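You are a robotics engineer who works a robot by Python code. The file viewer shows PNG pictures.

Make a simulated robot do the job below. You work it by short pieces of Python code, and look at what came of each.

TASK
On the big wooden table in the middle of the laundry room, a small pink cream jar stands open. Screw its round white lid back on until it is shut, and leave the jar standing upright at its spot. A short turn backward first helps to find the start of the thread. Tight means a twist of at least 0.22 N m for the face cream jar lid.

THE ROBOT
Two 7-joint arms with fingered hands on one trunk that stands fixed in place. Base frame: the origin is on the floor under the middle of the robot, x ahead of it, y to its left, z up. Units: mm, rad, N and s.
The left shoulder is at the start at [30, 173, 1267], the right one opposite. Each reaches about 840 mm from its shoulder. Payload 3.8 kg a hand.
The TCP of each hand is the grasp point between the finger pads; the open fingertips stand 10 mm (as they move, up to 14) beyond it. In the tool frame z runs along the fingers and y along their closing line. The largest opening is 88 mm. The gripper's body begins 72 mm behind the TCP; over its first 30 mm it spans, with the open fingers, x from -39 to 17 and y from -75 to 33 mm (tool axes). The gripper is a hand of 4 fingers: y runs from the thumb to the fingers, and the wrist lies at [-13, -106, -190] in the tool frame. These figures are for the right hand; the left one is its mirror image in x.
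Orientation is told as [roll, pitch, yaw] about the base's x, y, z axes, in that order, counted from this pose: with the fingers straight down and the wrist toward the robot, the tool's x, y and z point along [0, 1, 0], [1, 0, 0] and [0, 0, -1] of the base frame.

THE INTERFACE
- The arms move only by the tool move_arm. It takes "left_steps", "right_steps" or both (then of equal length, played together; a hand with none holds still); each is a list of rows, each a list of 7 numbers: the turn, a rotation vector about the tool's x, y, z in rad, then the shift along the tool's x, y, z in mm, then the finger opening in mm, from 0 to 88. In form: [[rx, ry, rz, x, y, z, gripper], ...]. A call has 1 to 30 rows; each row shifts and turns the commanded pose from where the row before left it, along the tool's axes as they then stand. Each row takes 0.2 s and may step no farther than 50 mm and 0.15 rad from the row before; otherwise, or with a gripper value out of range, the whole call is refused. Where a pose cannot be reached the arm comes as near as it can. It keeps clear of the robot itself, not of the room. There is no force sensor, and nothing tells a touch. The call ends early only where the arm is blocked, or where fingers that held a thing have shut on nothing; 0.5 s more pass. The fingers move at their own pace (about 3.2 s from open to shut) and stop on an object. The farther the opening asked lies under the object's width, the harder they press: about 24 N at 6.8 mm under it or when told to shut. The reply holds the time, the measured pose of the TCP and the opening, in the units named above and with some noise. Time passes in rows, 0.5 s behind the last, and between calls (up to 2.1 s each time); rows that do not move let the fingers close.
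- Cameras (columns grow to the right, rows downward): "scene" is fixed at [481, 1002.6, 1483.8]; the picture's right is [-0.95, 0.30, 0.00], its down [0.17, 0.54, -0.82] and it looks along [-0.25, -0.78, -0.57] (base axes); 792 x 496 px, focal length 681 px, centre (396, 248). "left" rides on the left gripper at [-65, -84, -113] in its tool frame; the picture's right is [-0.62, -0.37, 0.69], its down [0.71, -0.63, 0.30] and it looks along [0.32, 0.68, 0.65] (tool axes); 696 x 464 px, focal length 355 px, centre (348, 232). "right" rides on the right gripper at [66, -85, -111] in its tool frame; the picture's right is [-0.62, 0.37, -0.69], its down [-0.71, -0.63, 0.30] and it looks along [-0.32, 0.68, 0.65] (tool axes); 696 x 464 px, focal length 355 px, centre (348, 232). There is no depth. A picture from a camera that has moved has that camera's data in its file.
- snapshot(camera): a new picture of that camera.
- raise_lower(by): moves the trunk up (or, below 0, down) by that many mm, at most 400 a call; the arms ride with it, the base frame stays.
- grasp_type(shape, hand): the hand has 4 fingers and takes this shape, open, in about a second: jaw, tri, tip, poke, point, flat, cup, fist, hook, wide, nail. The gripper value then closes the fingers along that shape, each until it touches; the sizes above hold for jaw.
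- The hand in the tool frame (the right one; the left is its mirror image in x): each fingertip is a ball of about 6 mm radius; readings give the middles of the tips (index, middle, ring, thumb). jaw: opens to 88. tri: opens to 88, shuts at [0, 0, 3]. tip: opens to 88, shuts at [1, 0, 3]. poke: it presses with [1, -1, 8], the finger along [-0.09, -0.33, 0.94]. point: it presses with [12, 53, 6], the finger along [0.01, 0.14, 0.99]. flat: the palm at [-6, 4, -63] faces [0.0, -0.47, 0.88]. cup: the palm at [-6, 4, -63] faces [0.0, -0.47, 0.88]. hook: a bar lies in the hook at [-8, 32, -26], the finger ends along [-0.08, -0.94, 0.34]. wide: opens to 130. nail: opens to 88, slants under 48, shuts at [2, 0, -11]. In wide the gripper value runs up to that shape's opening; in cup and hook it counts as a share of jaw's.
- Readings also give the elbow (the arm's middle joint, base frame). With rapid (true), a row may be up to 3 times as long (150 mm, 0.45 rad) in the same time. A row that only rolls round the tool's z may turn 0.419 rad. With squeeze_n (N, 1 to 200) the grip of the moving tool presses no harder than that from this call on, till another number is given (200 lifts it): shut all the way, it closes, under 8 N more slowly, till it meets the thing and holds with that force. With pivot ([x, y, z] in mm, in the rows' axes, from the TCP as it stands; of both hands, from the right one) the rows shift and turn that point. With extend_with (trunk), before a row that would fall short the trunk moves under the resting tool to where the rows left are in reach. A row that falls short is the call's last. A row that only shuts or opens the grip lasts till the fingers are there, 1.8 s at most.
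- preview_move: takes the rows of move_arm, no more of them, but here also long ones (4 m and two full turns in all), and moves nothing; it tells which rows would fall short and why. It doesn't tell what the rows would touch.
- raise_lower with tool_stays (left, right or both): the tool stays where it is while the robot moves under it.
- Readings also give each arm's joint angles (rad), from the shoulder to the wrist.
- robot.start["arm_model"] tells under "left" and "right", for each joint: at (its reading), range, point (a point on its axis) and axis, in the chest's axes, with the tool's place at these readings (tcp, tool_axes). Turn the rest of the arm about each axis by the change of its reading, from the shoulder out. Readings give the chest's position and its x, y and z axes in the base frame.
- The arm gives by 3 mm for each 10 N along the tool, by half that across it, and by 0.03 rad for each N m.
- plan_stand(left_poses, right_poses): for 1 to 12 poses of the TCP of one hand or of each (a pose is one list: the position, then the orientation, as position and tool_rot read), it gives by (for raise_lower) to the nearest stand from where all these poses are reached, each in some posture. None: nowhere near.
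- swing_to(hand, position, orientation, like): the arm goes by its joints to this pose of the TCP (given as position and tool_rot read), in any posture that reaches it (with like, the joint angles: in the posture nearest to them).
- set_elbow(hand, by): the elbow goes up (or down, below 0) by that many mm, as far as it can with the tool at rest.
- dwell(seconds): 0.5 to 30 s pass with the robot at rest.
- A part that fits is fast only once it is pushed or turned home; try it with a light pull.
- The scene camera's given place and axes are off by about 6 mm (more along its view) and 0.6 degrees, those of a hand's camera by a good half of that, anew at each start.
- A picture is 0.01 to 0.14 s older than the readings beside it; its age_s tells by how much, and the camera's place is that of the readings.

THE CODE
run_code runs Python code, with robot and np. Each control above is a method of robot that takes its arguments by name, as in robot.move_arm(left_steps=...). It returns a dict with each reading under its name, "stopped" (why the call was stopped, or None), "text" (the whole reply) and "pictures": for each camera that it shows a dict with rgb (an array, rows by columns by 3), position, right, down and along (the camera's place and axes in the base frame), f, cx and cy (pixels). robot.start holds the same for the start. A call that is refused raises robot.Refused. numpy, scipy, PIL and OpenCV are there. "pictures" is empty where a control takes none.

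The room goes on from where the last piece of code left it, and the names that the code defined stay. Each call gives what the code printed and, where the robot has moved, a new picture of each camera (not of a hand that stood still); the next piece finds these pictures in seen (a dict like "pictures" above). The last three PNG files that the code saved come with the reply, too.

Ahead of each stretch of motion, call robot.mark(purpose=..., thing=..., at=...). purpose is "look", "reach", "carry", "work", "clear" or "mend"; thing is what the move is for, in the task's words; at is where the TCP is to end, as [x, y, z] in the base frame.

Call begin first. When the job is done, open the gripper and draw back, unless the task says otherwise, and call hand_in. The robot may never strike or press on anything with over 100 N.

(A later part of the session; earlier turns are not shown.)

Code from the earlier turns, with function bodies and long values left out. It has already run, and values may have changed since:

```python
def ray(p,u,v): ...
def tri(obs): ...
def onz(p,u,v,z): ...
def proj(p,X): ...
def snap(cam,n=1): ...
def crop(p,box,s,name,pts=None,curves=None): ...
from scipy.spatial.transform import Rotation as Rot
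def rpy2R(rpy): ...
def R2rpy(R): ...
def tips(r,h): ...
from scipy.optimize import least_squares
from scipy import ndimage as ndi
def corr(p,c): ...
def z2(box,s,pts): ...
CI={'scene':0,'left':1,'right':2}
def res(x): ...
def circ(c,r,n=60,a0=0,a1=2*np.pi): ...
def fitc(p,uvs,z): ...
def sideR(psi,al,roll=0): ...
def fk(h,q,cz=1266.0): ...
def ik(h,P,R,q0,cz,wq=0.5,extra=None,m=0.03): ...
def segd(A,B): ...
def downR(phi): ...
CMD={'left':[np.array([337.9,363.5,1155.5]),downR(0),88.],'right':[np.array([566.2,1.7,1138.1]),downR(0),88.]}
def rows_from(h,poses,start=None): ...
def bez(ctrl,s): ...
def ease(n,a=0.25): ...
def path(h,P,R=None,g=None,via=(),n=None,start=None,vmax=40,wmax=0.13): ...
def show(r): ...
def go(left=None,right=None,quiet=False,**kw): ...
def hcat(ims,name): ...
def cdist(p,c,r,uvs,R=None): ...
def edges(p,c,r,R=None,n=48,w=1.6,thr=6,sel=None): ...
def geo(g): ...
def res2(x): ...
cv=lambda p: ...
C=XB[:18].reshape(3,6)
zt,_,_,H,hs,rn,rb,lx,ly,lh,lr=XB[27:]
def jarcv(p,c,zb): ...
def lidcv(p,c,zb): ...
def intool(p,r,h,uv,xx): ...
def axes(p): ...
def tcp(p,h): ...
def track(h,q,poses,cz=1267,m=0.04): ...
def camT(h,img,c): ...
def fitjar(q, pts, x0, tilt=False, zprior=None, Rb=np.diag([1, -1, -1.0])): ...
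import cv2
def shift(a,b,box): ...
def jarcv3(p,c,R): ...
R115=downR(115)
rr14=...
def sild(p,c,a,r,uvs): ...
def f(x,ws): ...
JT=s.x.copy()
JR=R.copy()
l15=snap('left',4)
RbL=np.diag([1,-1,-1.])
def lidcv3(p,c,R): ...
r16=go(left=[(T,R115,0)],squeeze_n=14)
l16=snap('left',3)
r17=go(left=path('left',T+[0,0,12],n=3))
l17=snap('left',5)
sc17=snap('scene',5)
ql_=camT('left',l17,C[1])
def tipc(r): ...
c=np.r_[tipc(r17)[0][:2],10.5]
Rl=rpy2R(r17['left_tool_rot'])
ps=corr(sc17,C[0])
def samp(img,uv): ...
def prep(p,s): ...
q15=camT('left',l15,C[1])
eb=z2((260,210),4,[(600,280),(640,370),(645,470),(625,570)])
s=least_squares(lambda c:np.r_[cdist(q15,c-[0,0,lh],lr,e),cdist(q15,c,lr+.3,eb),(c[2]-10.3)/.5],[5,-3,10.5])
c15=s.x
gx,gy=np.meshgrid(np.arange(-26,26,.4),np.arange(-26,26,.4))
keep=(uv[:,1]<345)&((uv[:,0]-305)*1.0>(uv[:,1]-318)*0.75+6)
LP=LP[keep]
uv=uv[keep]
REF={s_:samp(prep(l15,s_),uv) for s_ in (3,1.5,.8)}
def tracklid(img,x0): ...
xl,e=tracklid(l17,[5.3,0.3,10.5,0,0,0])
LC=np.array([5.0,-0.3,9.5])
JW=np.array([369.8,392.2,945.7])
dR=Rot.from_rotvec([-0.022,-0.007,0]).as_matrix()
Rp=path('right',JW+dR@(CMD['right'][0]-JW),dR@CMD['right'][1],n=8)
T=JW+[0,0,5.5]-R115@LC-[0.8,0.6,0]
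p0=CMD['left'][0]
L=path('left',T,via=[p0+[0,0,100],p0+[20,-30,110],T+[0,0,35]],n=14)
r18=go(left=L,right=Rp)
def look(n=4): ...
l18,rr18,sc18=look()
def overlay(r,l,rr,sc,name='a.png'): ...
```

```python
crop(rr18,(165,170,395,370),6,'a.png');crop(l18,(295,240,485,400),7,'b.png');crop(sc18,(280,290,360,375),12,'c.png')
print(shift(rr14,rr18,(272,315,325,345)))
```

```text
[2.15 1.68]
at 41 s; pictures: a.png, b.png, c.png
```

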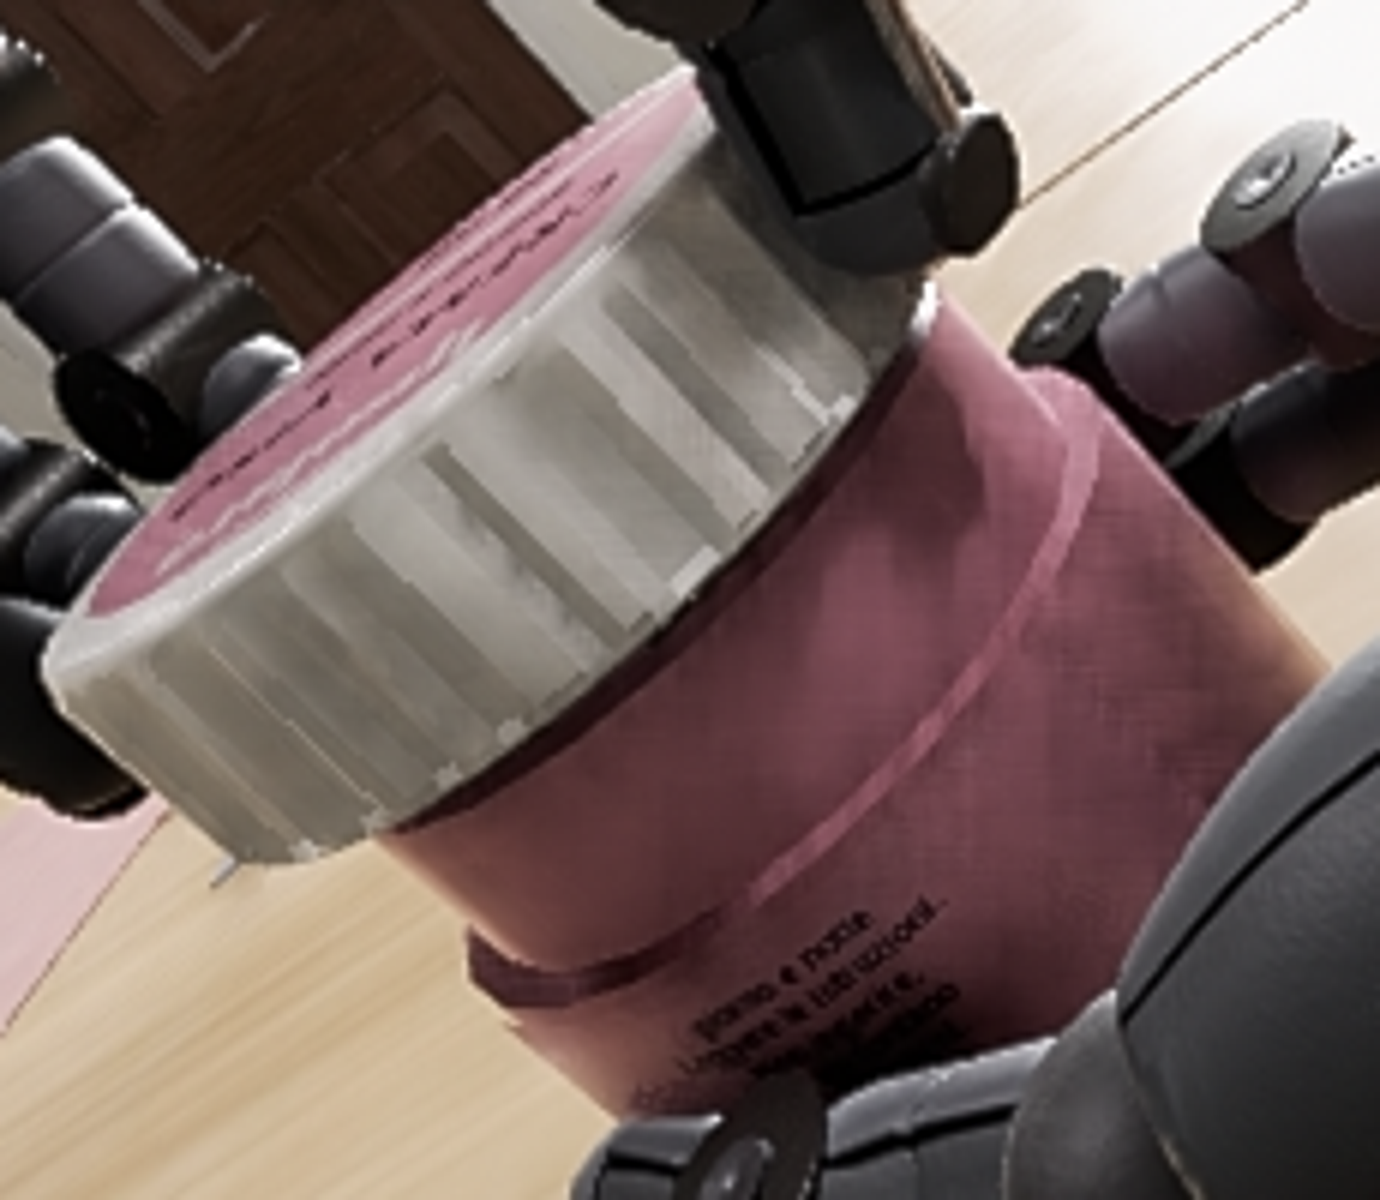

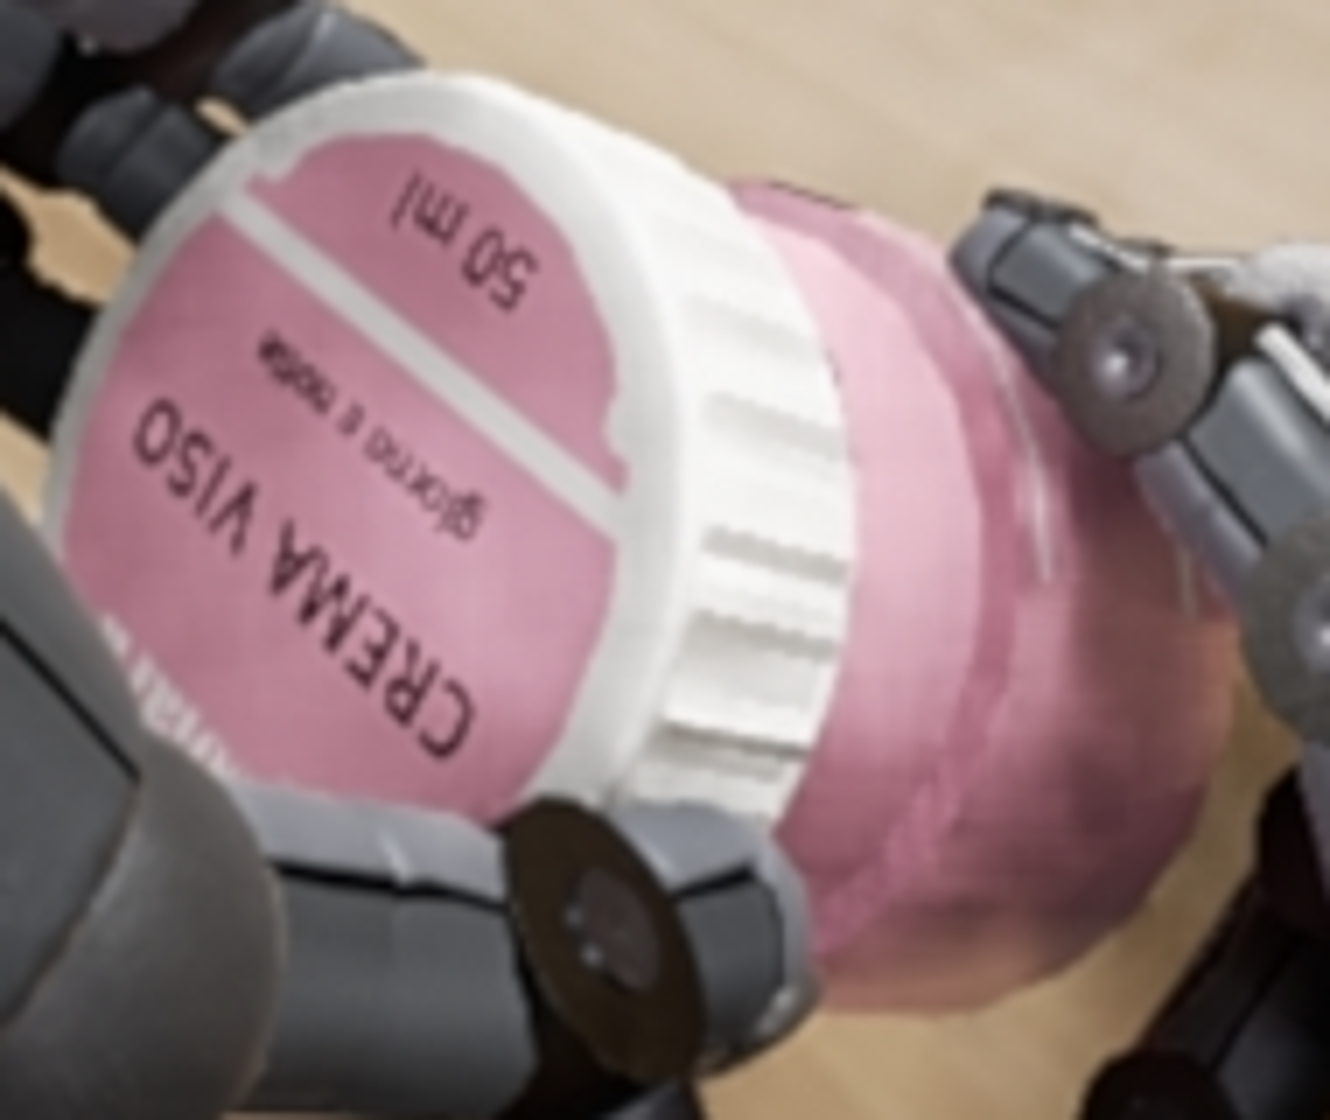

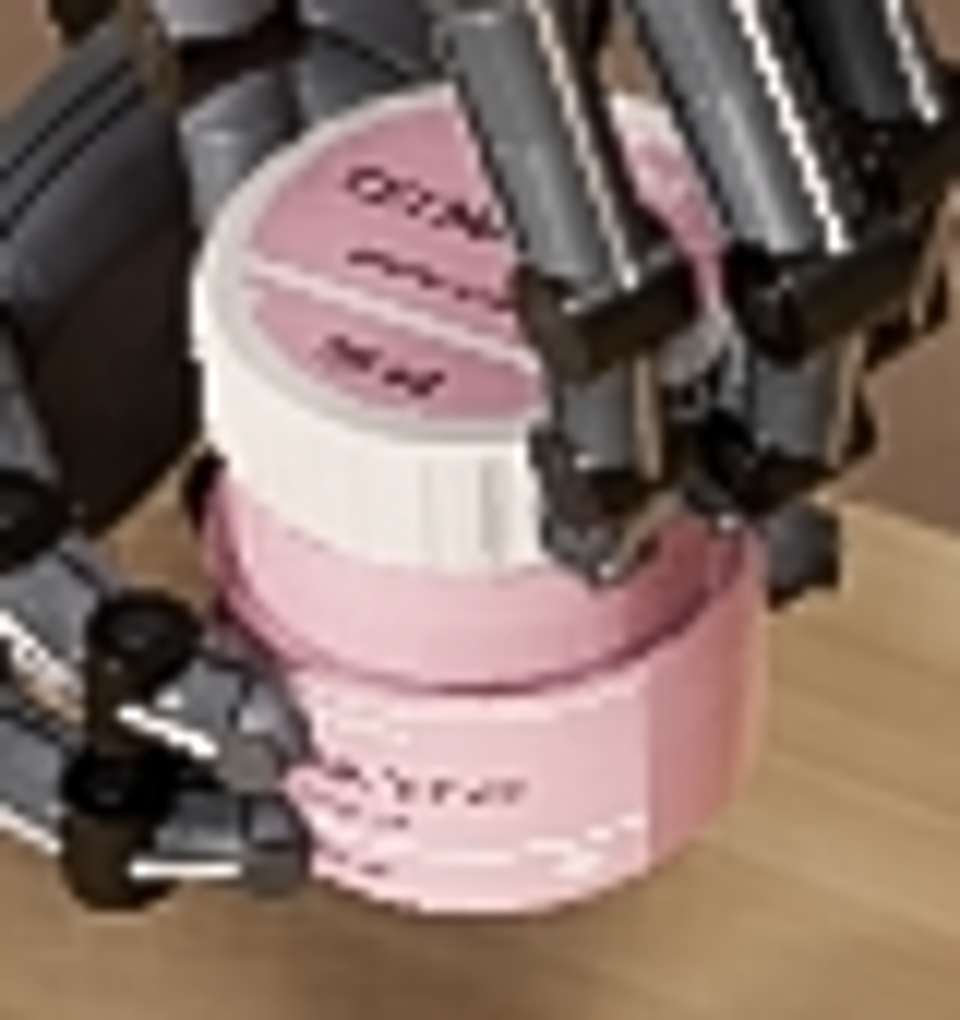

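```python
def camW(h,img,r):
    q=camT(h,img,C[CI[h]]);R=rpy2R(r[h+'_tool_rot']);q['position']=R@q['position']+r[h+'_position']
    for k in ('right','down','along'): q[k]=R@q[k]
    return q
def relfit(cams,obs,j0,l0_):
    def f(x):
        Rj=Rot.from_rotvec([*x[3:5],0]).as_matrix();Rl=Rot.from_rotvec([*x[8:10],0]).as_matrix();J=x[:3];Lb=J+x[5:8];aj=Rj[:,2];al=Rl[:,2]
        lh_,lr_,lrb=x[19:22]
        r=[x[10:19]/1.2,[(lh_-14.5)/.5,(lr_-28.1)/.15,(lrb-28.4)/.2]]
        for i,c in enumerate(('right','left','scene')):
            if c not in obs: continue
            p=dict(cams[c]);p['position']=p['position']+x[10+3*i:13+3*i];w=(1.4,1.4,2.5)[i]
            for k,uv in obs[c].items():
                if k=='jt': d=cdist(p,J,24.6,uv,Rj)
                if k=='js': d=cdist(p,J-aj*13.2,27.55,uv,Rj)
                if k=='jb': d=cdist(p,J-aj*42.3,27.0,uv,Rj)
                if k=='sb': d=sild(p,J-aj*20,aj,27.55,uv)
                if k=='sn': d=sild(p,J-aj*5,aj,24.6,uv)
                if k=='lt': d=cdist(p,Lb+al*lh_,lr_,uv,Rl)
                if k=='lb': d=cdist(p,Lb,lrb,uv,Rl)
                if k=='sl': d=sild(p,Lb+al*7,al,lrb+.1,uv)
                r.append(w*d)
        return np.concatenate(r)
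    s=least_squares(f,np.r_[j0,0,0,l0_,0,0,np.zeros(9),14.5,28.1,28.4],x_scale='jac',loss='soft_l1')
    sd=np.sqrt(np.diag(np.linalg.inv(s.jac.T@s.jac)))
    print('jar top',s.x[:3],'tilt',s.x[3:5],'| lid rel',s.x[5:8],'+-',sd[5:8],'tilt',s.x[8:10],'| cams',s.x[10:19],s.x[19:],np.std(s.fun));return s.x
zr=lambda p:z2((165,170),6,p);zl=lambda p:z2((295,240),7,p);zs=lambda p:z2((280,290),12,p)
obs={'right':{'lt':zr([(680,66),(570,132),(440,232),(310,350),(160,510),(70,615),(44,665),(200,600),(420,415),(620,235)]),
  'lb':zr([(270,864),(370,835),(520,742),(640,642),(740,548),(850,425),(935,310)]),'sl':zr([(100,750),(200,828)]),
  'js':zr([(1100,410),(1082,520),(1000,660),(860,820),(700,945),(550,1006),(472,978)]),'sb':zr([(1150,455),(1250,572),(1320,660),(530,1038),(610,1112)]),'sn':zr([(960,312),(1010,362),(400,860),(460,918)])},
 'left':{'lt':zl([(440,70),(310,98),(180,205),(90,345),(45,490),(690,460),(668,650)]),'lb':zl([(790,280),(848,430),(855,570),(820,720),(785,810)]),'sl':zl([(560,103),(680,160)]),
  'js':zl([(770,182),(880,228),(965,330),(1012,480),(1005,660),(940,850)]),'jb':zl([(1232,670),(1200,800),(1110,925),(980,1008),(880,1015)])},
 'scene':{'lt':zs([(430,88),(310,135),(225,215),(200,300),(300,410),(450,448),(650,100)]),'lb':zs([(260,500),(350,552),(470,572)]),'js':zs([(470,697),(330,670),(620,670),(730,585),(200,520)]),'jb':zs([(490,914),(370,893),(630,882),(735,790)]),'sb':zs([(768,660)])}}
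cams={'right':camW('right',rr18,r18),'left':camW('left',l18,r18),'scene':corr(sc18,C[0])}
X18=relfit(cams,obs,JW,[-2,0,5])
_=relfit(cams,{'right':obs['right']},JW,[-2,0,5]);_=relfit(cams,{k:obs[k] for k in('left','scene')},JW,[-2,0,5])
print(tcp(l18,'left')[0],fk('left',r18['left_joint angles'],1107.2)[0],CMD['left'][0])
```

```text
jar top [369.378 392.562 946.642] tilt [-0.009 -0.008] | lid rel [-1.95  -0.699  3.269] +- [0.202 0.336 0.279] tilt [0.    0.004] | cams [-0.689  1.092  0.364  0.304 -0.863 -0.561  0.314 -0.107  0.162] [15.394 28.026 28.403] 0.9437219266078973
jar top [370.076 391.725 946.203] tilt [-0.004 -0.013] | lid rel [-2.304 -7.855  5.214] +- [0.411 2.417 0.986] tilt [-0.011 -0.002] | cams [ 0.  0. -0. -0.  0. -0.  0.  0.  0.] [14.528 28.049 28.489] 0.6937881751829864
jar top [369.788 393.978 948.474] tilt [-0.026  0.007] | lid rel [-2.538 -1.024  2.761] +- [0.403 0.38  0.554] tilt [-0.002  0.006] | cams [-0.    -0.     0.    -0.102  0.481 -0.041  0.102 -0.481  0.041] [14.802 28.058 28.457] 0.7309040049787014
[370.568 394.828 960.487] [373.239 395.735 961.427] [373.405 393.985 960.7  ]
at 41 s; pictures: none, as the robot has not moved
```

```python
p0=CMD['left'][0];d=np.array([2.1,0.7,0])
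L=[(p0+d*a+[0,0,-z],R115,0) for a,z in ((.7,.4),(1,1.5),(1,3.5),(1,5.8),(1,7.8),(1,9.0))]
r19=go(left=L)
l19,rr19,sc19=look()
print(tracklid(l19,xl),shift(rr18,rr19,(272,315,325,345)),shift(rr18,rr19,(400,0,690,150)))
hcat([crop(rr19,(165,150,395,380),4,None),crop(l19,(290,215,500,445),4,None)],'a.png');crop(sc19,(280,290,360,375),10,'c.png')
```

```text
left [376.1, 395.3, 950.7] dp [ 0.595  0.615 -1.   ] drot [-4.   1.5 -3.1] open 47.6 
  tips [[-5.2, 29.3, 3.3], [8.9, 32.3, 4.5], [23.4, 27.2, -0.2], [0.3, -30.7, 3.2]] 
  q [-0.492, 0.668, -0.984, 1.986, 2.519, -0.787, -0.988] elbow [230.4, 185.3, 1357.5]
right [373.6, 395.9, 917.7] dp [-0.272 -0.529  1.451] drot [ 1.3  0.3 -1.2] open 45.7 
  tips [[7.6, 24.9, 2.5], [-7.3, 25.1, 2.7], [-21.0, -3.2, -54.9], [0.5, -35.9, 2.2]] 
  q [-0.688, 1.522, 0.044, 1.473, -0.548, -1.075, 1.48] elbow [279.9, 26.9, 1163.2]
t 43.1 chest [-0.9, 0.4, 1107.2] stopped None
(array([ 5.249, -0.545,  9.658,  0.003,  0.007, -0.003]), np.float64(0.2685929050618996)) [-1.409 -1.457] [-0.015  0.034]
at 43 s; pictures: scene, left, a.png, c.png
```

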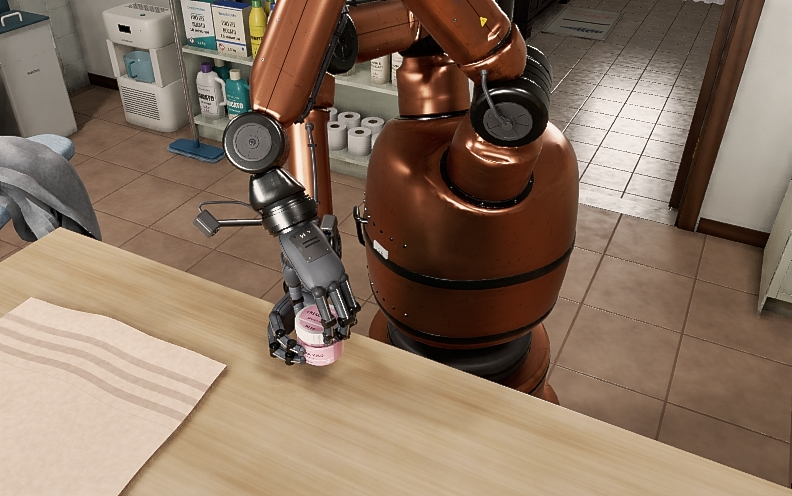

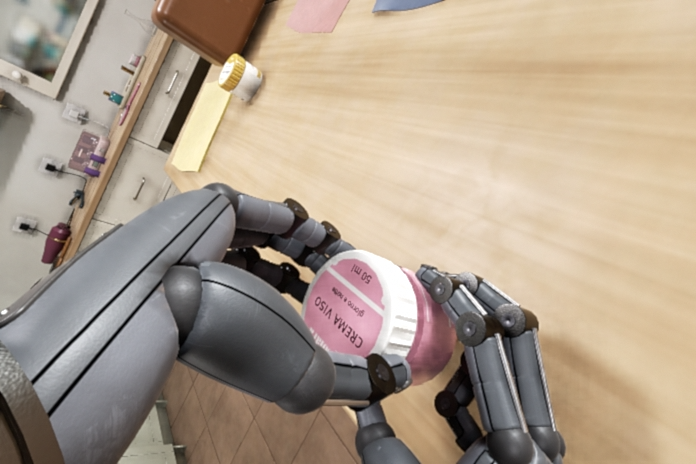

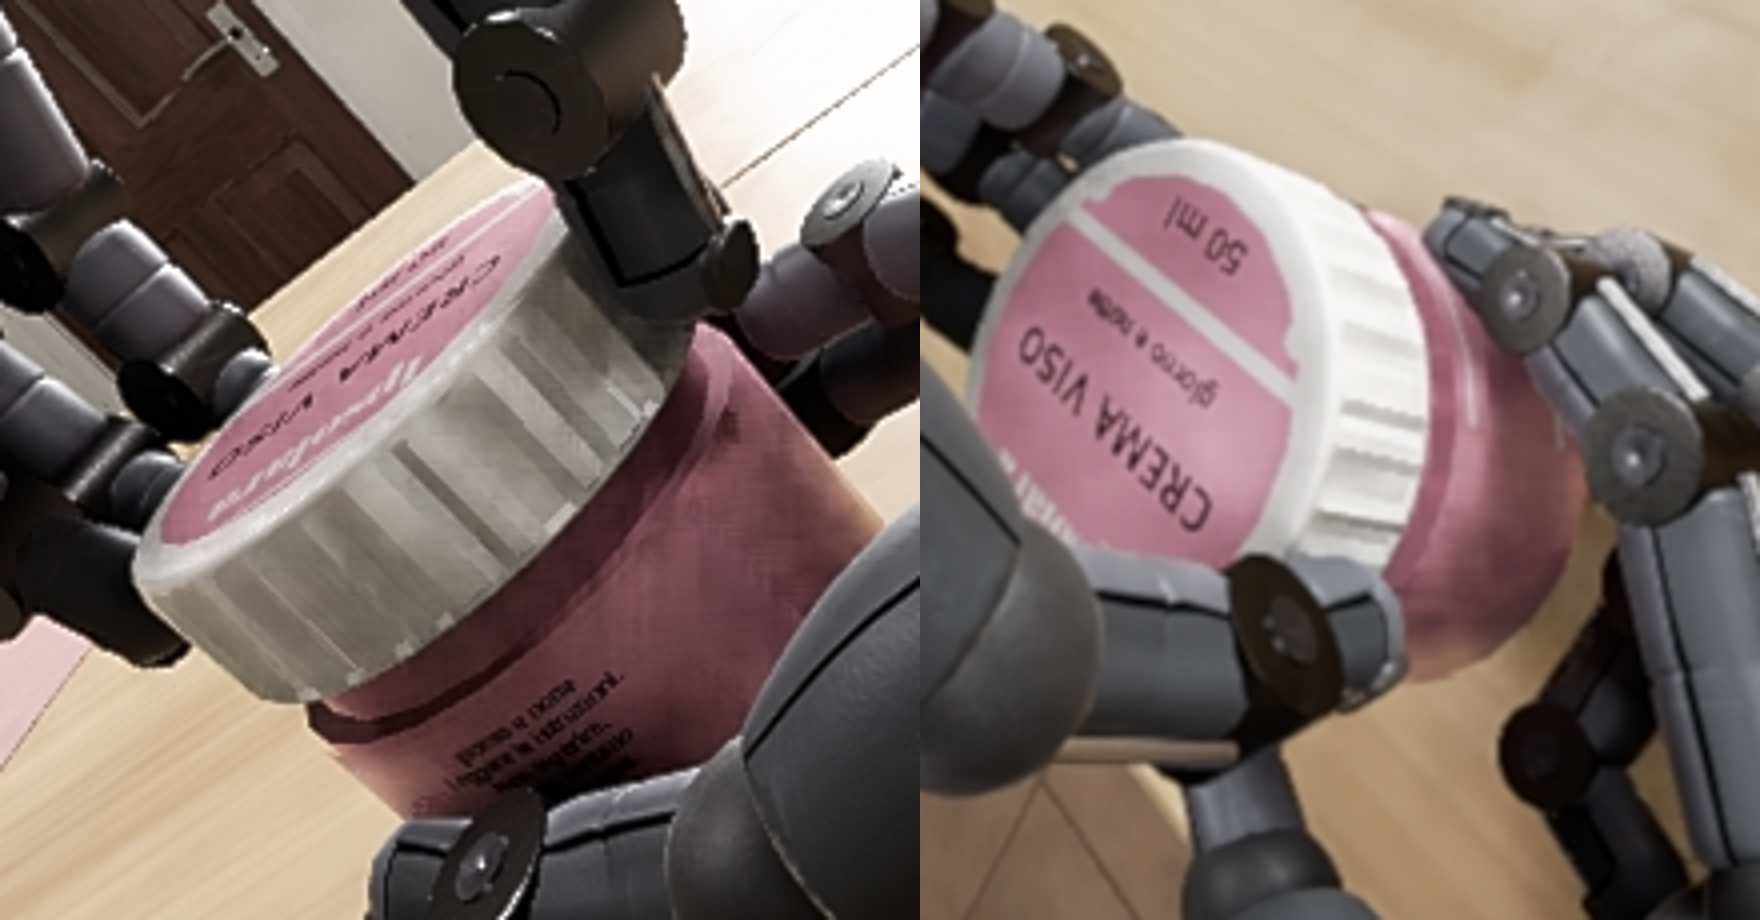

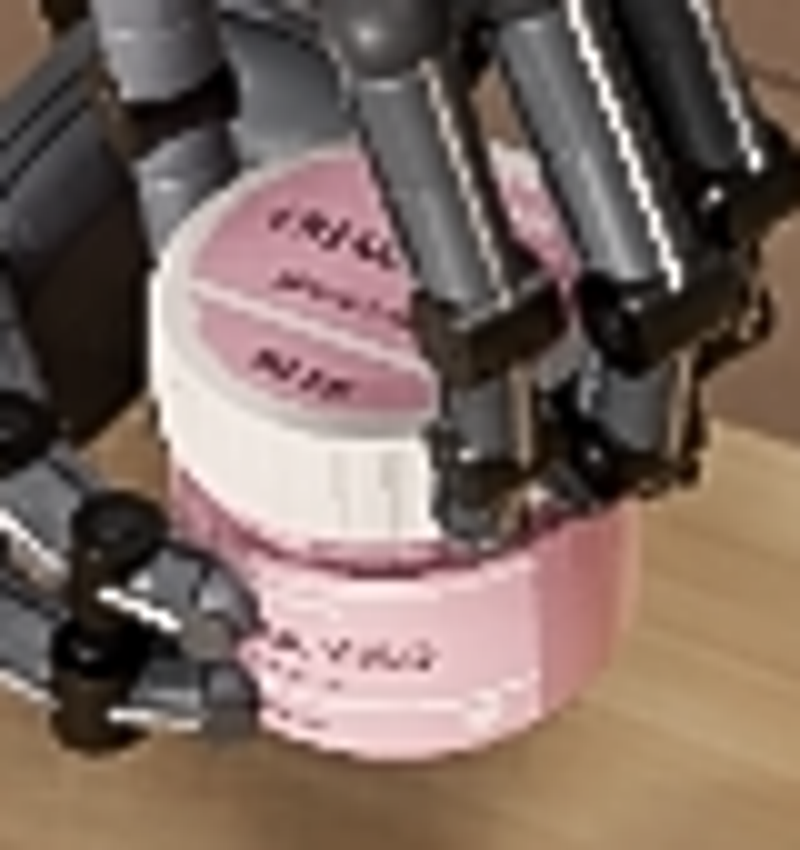

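```python
def lineedges(p,c,a,r,hs_,side,w=1.5):
    v=c-p['position'];v=v-a*(v@a);D=np.linalg.norm(v);v/=D;t=np.cross(a,v)*side
    n=-v*(r/D)+t*np.sqrt(1-(r/D)**2);im=ndi.gaussian_filter(p['rgb'].astype(float),(.5,.5,0));s=np.linspace(-w-.5,w+.5,int((2*w+1)*10)+1);out=[]
    for h_ in hs_:
        u=proj(p,c+a*h_+n*r);tt=proj(p,c+a*(h_+.1)+n*r)-u;tt/=np.linalg.norm(tt);ni=np.array([tt[1],-tt[0]]);qq=u+s[:,None]*ni-.5
        vv=np.stack([ndi.map_coordinates(im[...,k],[qq[:,1],qq[:,0]],order=1) for k in range(3)],1)
        g=ndi.gaussian_filter1d(np.linalg.norm(vv[10:]-vv[:-10],axis=1),3,mode='nearest');i=g.argmax()
        if 0<i<len(g)-1 and g[i]>6: out.append(u+s[i+5]*ni)
    return np.array(out).reshape(-1,2)
# jar tracker (right tool frame) from the print on its back, reference = picture rr14
qR_=camT('right',rr14,C[2])
def oncyl(p,uv,c,a,r):
    o,d=ray(p,*uv);oo=o-c;oo=oo-a*(oo@a);dd=d-a*(d@a);A=dd@dd;B=oo@dd;t=(-B-np.sqrt(B*B-A*(oo@oo-r*r)))/A;return o+d*t
# background tracker for the right hand's deflection
CR=camW('right',rr19,r19)
g0=np.clip(rr19['rgb'].mean(2),0,255).astype(np.uint8)
mask=np.zeros(g0.shape,np.uint8);mask[5:165,330:690]=255;mask[300:400,5:150]=255;mask[400:460,5:60]=255
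F0=cv2.goodFeaturesToTrack(g0,150,0.01,6,mask=mask)[:,0]
def depthpt(uv):
    o,d=ray(CR,*(uv+.5));return o+d*(min((zt+2-o[2])/d[2],900) if d[2]<-0.05 else (800 if uv[0]<150 else 3000))
F3=np.array([depthpt(u) for u in F0])
def defl(rr):
    g=rr['rgb'].mean(2);m=mask>0;g=np.clip(g*np.median(g0[m])/np.median(g[m]),0,255).astype(np.uint8)
    F1,st,_=cv2.calcOpticalFlowPyrLK(g0,g,F0[:,None],None,winSize=(15,15),maxLevel=2);ok=st[:,0]>0;P=np.array(r19['right_position'])
    def f(x): return np.r_[(proj(CR,(F3[ok]-P-x[:3])@Rot.from_rotvec(x[3:]/1000).as_matrix()+P)-.5-F1[ok,0]).ravel(),x[:3]*.02]
    s=least_squares(f,np.zeros(6),loss='soft_l1',f_scale=.2);s=least_squares(f,s.x,loss='cauchy',f_scale=.15);return s.x,np.median(abs(s.fun))
print(len(F0),defl(rr18),defl(rr14))
p0=CMD['left'][0]
r20=go(left=[(p0-[0,0,z],R115,0) for z in (1.3,2.8,4.0)])
l20,rr20,sc20=look()
def status(l,rr,sc):
    print('lid in hand',tracklid(l,xl),'\nright hand deflection mm/mrad',defl(rr))
    try: print('jar print shift px',shift(rr19,rr,(272,315,325,345)))
    except Exception as e: print('no jar track')
    hcat([crop(rr,(165,150,395,380),4,None),crop(l,(290,215,500,445),4,None)],'a.png');crop(sc,(270,280,370,380),8,'c.png')
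status(l20,rr20,sc20)
```

```text
150 (array([ 0.07 , -0.02 , -0.012, -0.118,  0.02 ,  0.085]), np.float64(0.033321597941011305)) (array([-2.067, -0.028,  0.704, 16.325,  7.025, -0.404]), np.float64(0.40006399666486914))
left [375.7, 394.4, 948.7] dp [ 0.195 -0.285  1.   ] drot [-3.1 -0.4 -5.1] open 47.6 
  tips [[-5.2, 30.2, 3.2], [8.9, 32.3, 4.5], [23.4, 27.2, -0.2], [0.3, -30.7, 3.2]] 
  q [-0.489, 0.674, -0.981, 1.99, 2.517, -0.778, -0.984] elbow [234.8, 186.6, 1358.0]
right [373.4, 395.7, 917.4] dp [-0.472 -0.729  1.151] drot [ 0.3 -0.  -1.2] open 45.7 
  tips [[7.6, 24.9, 2.5], [-7.3, 25.1, 2.7], [-21.0, -3.2, -54.9], [0.5, -35.9, 2.2]] 
  q [-0.688, 1.522, 0.044, 1.473, -0.548, -1.075, 1.48] elbow [279.9, 26.9, 1163.2]
t 43.8 chest [-1.0, 0.4, 1107.1] stopped None
lid in hand (array([ 5.   , -0.569,  9.476,  0.006,  0.003, -0.006]), np.float64(0.27968540665329217)) 
right hand deflection mm/mrad (array([ 0.988, -0.729, -0.852,  0.408, -0.224,  2.032]), np.float64(0.11057787466577906))
jar print shift px [0.179 0.452]
at 44 s; pictures: scene, a.png, c.png
```

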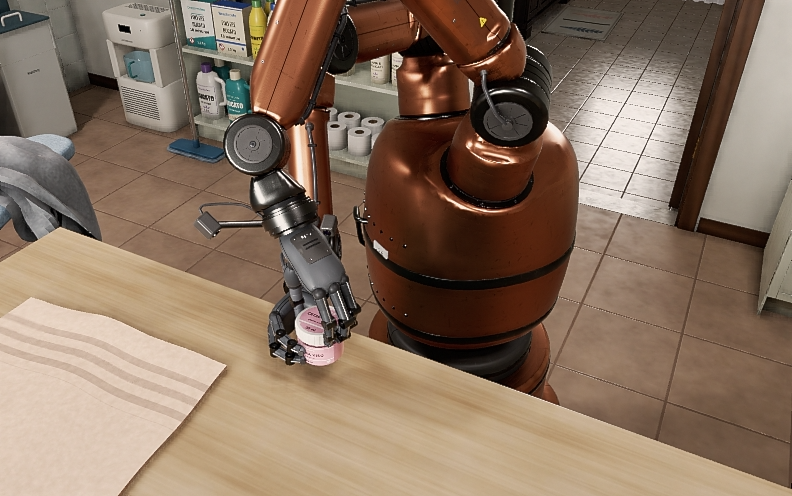

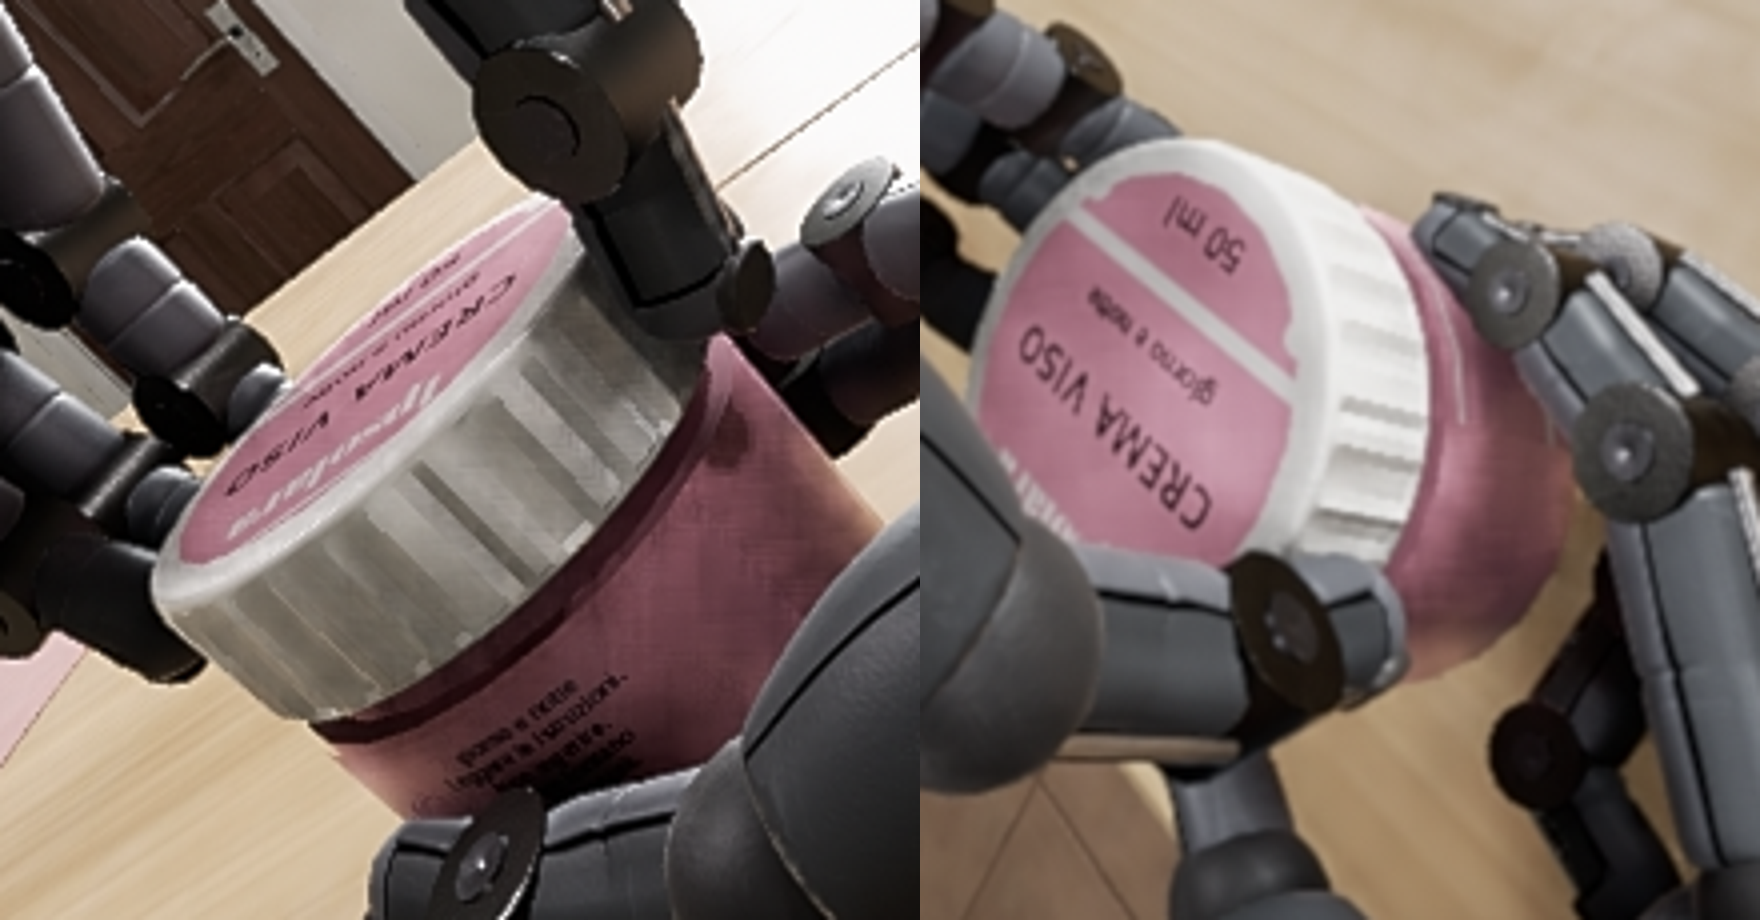

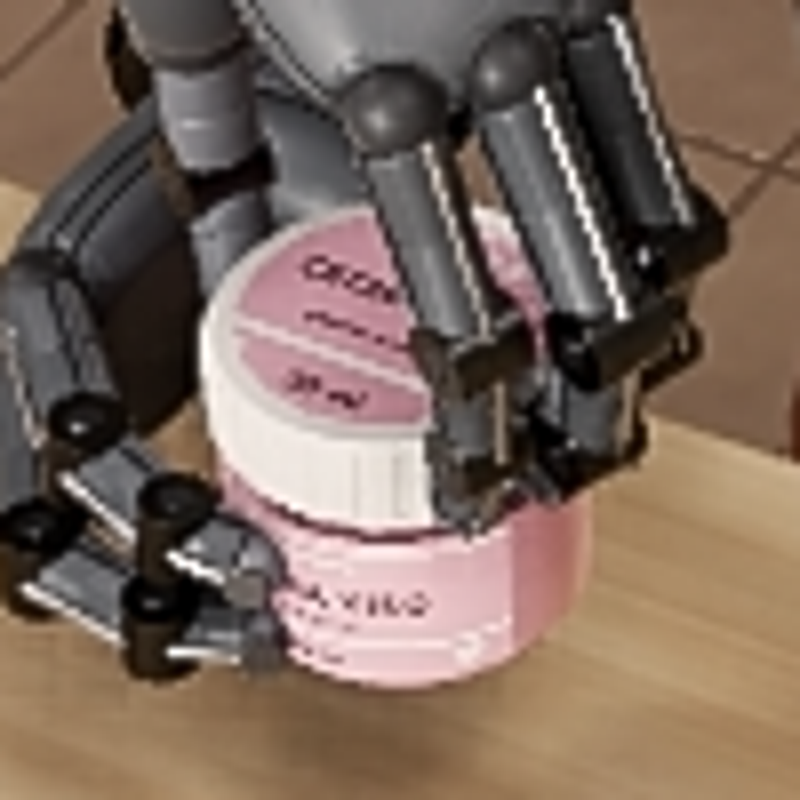

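```python
LC=np.array([5.2,-0.4,9.5]);PIV=CMD['left'][0]+R115@LC;PHI=115.
def turn(to,dz=0,n=None,dxy=(0,0),g=0,wmax=7.5):
    global PIV,PHI
    if n is None:
        n=2
        while np.diff(np.r_[0,ease(n,min(.25,2/n))]).max()*abs(to-PHI)>wmax: n+=1
    d=np.array([*dxy,dz]);out=[]
    for s in ease(n,min(.25,2/n)):
        R=downR(PHI+(to-PHI)*s);out.append((PIV+d*s-R@LC,R,g))
    return out,PIV+d,to
def doturn(to,dz=0,sq=None,**k):
    global PIV,PHI
    L,a,b=turn(to,dz,**k);r=go(left=L,**({'squeeze_n':sq} if sq else {}));PIV,PHI=a,b;return r
robot.mark(purpose='work',thing='round white lid',at=CMD['left'][0].tolist())
r21=doturn(150,-0.3)
l21,rr21,sc21=look();status(l21,rr21,sc21)
```

```text
left [374.9, 395.1, 947.0] dp [ 1.685 -1.728 -0.4  ] drot [-11.1  -5.1  -9. ] open 48.1 
  tips [[-4.0, 26.8, 3.5], [9.0, 30.7, 2.9], [23.2, 25.3, 0.0], [-0.4, -33.0, 3.2]] 
  q [-0.12, 0.639, -0.597, 1.726, 2.646, -1.216, -0.606] elbow [249.3, 252.3, 1335.9]
right [371.0, 399.5, 916.2] dp [-2.872  3.071 -0.049] drot [-0.9  3.8 11.8] open 37.6 
  tips [[7.6, 23.0, 3.3], [-7.1, 22.1, 2.7], [-21.0, -3.2, -54.9], [2.5, -27.7, 1.7]] 
  q [-0.691, 1.524, 0.047, 1.468, -0.559, -1.066, 1.487] elbow [276.3, 27.9, 1160.3]
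t 45.5 chest [-0.8, 0.5, 1106.7] stopped None
lid in hand (array([ 6.938, -3.007,  8.613,  0.032,  0.067,  0.049]), np.float64(0.31848016992080186)) 
right hand deflection mm/mrad (array([-1.768,  0.529, -1.072, -2.912,  3.116, 13.527]), np.float64(0.20867361629370862))
jar print shift px [ 7.045 -6.765]
at 46 s; pictures: scene, right, left, a.png, c.png
```

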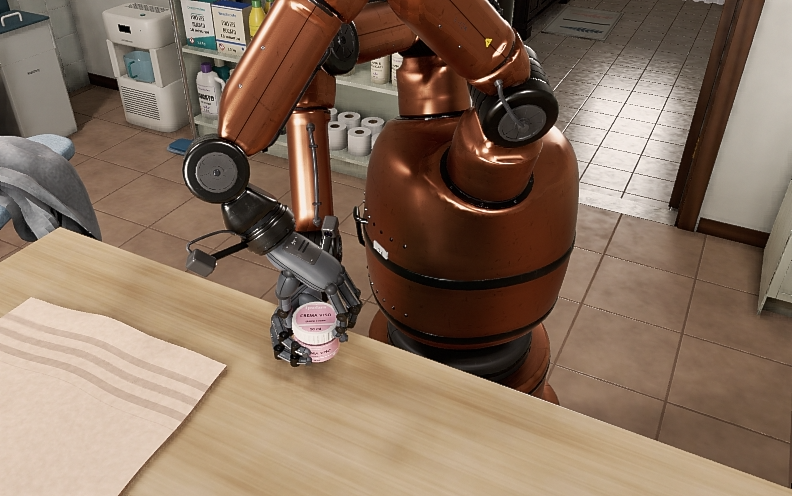

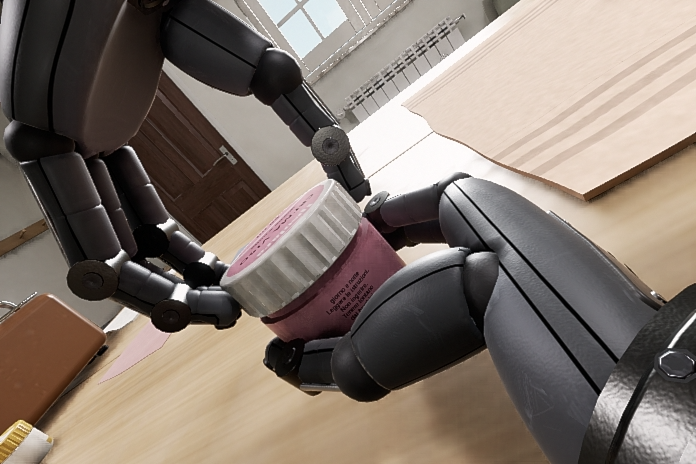

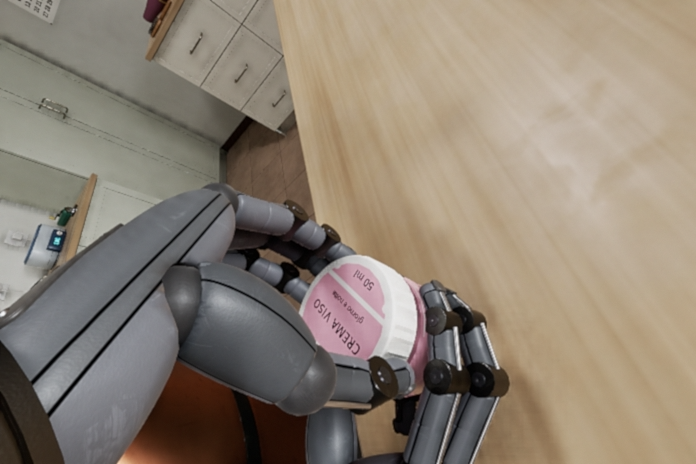

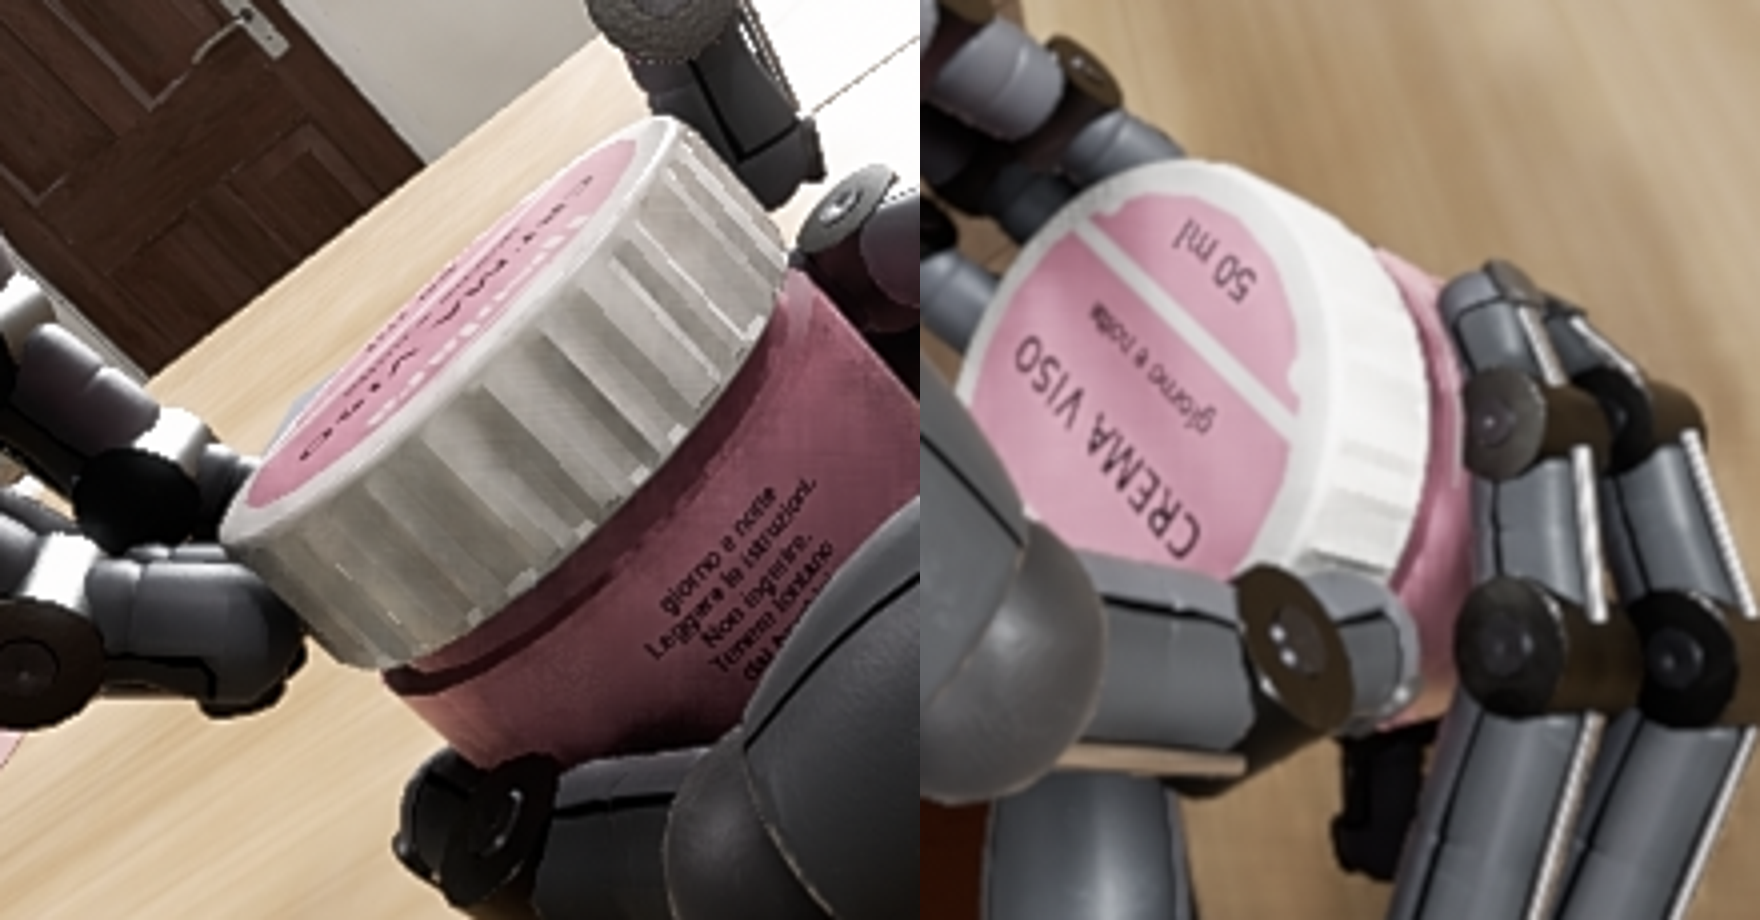

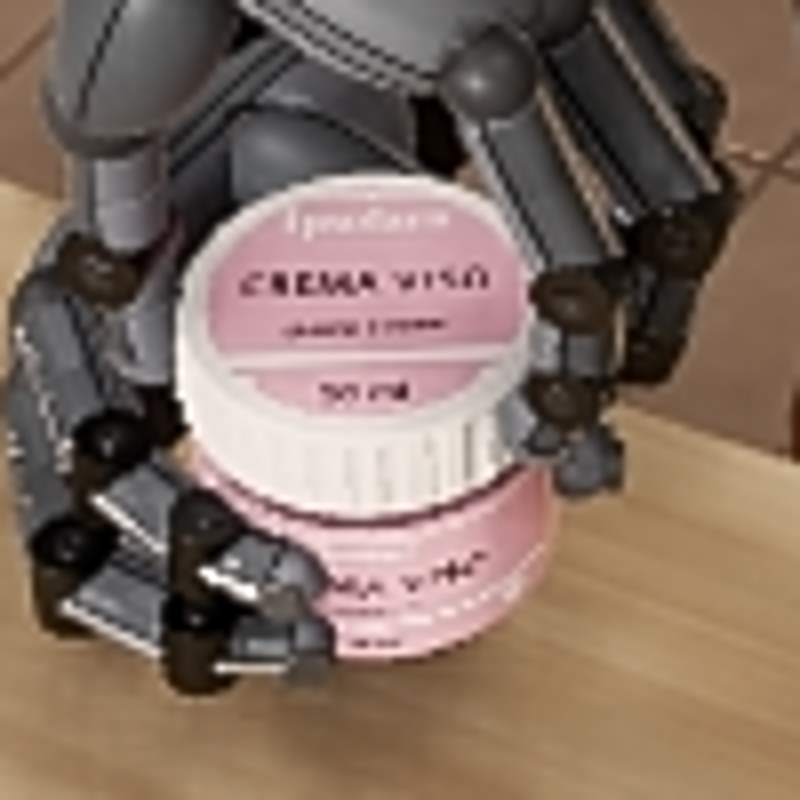

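```python
l21b,rr21b,sc21b=look(5)
print(tracklid(l21b,xl),defl(rr21b),shift(rr21,rr21b,(320,270,375,320)))
crop(rr21b,(205,160,425,370),6,'a.png');crop(l21b,(290,240,520,464),6,'b.png');crop(sc21b,(268,285,358,375),12,'c.png')
```

```text
(array([ 6.936, -3.009,  8.61 ,  0.032,  0.067,  0.049]), np.float64(0.3194275709346573)) (array([-1.693,  0.512, -1.019, -3.007,  3.177, 13.604]), np.float64(0.21869871379439587)) [-0.004  0.007]
at 46 s; pictures: a.png, b.png, c.png
```

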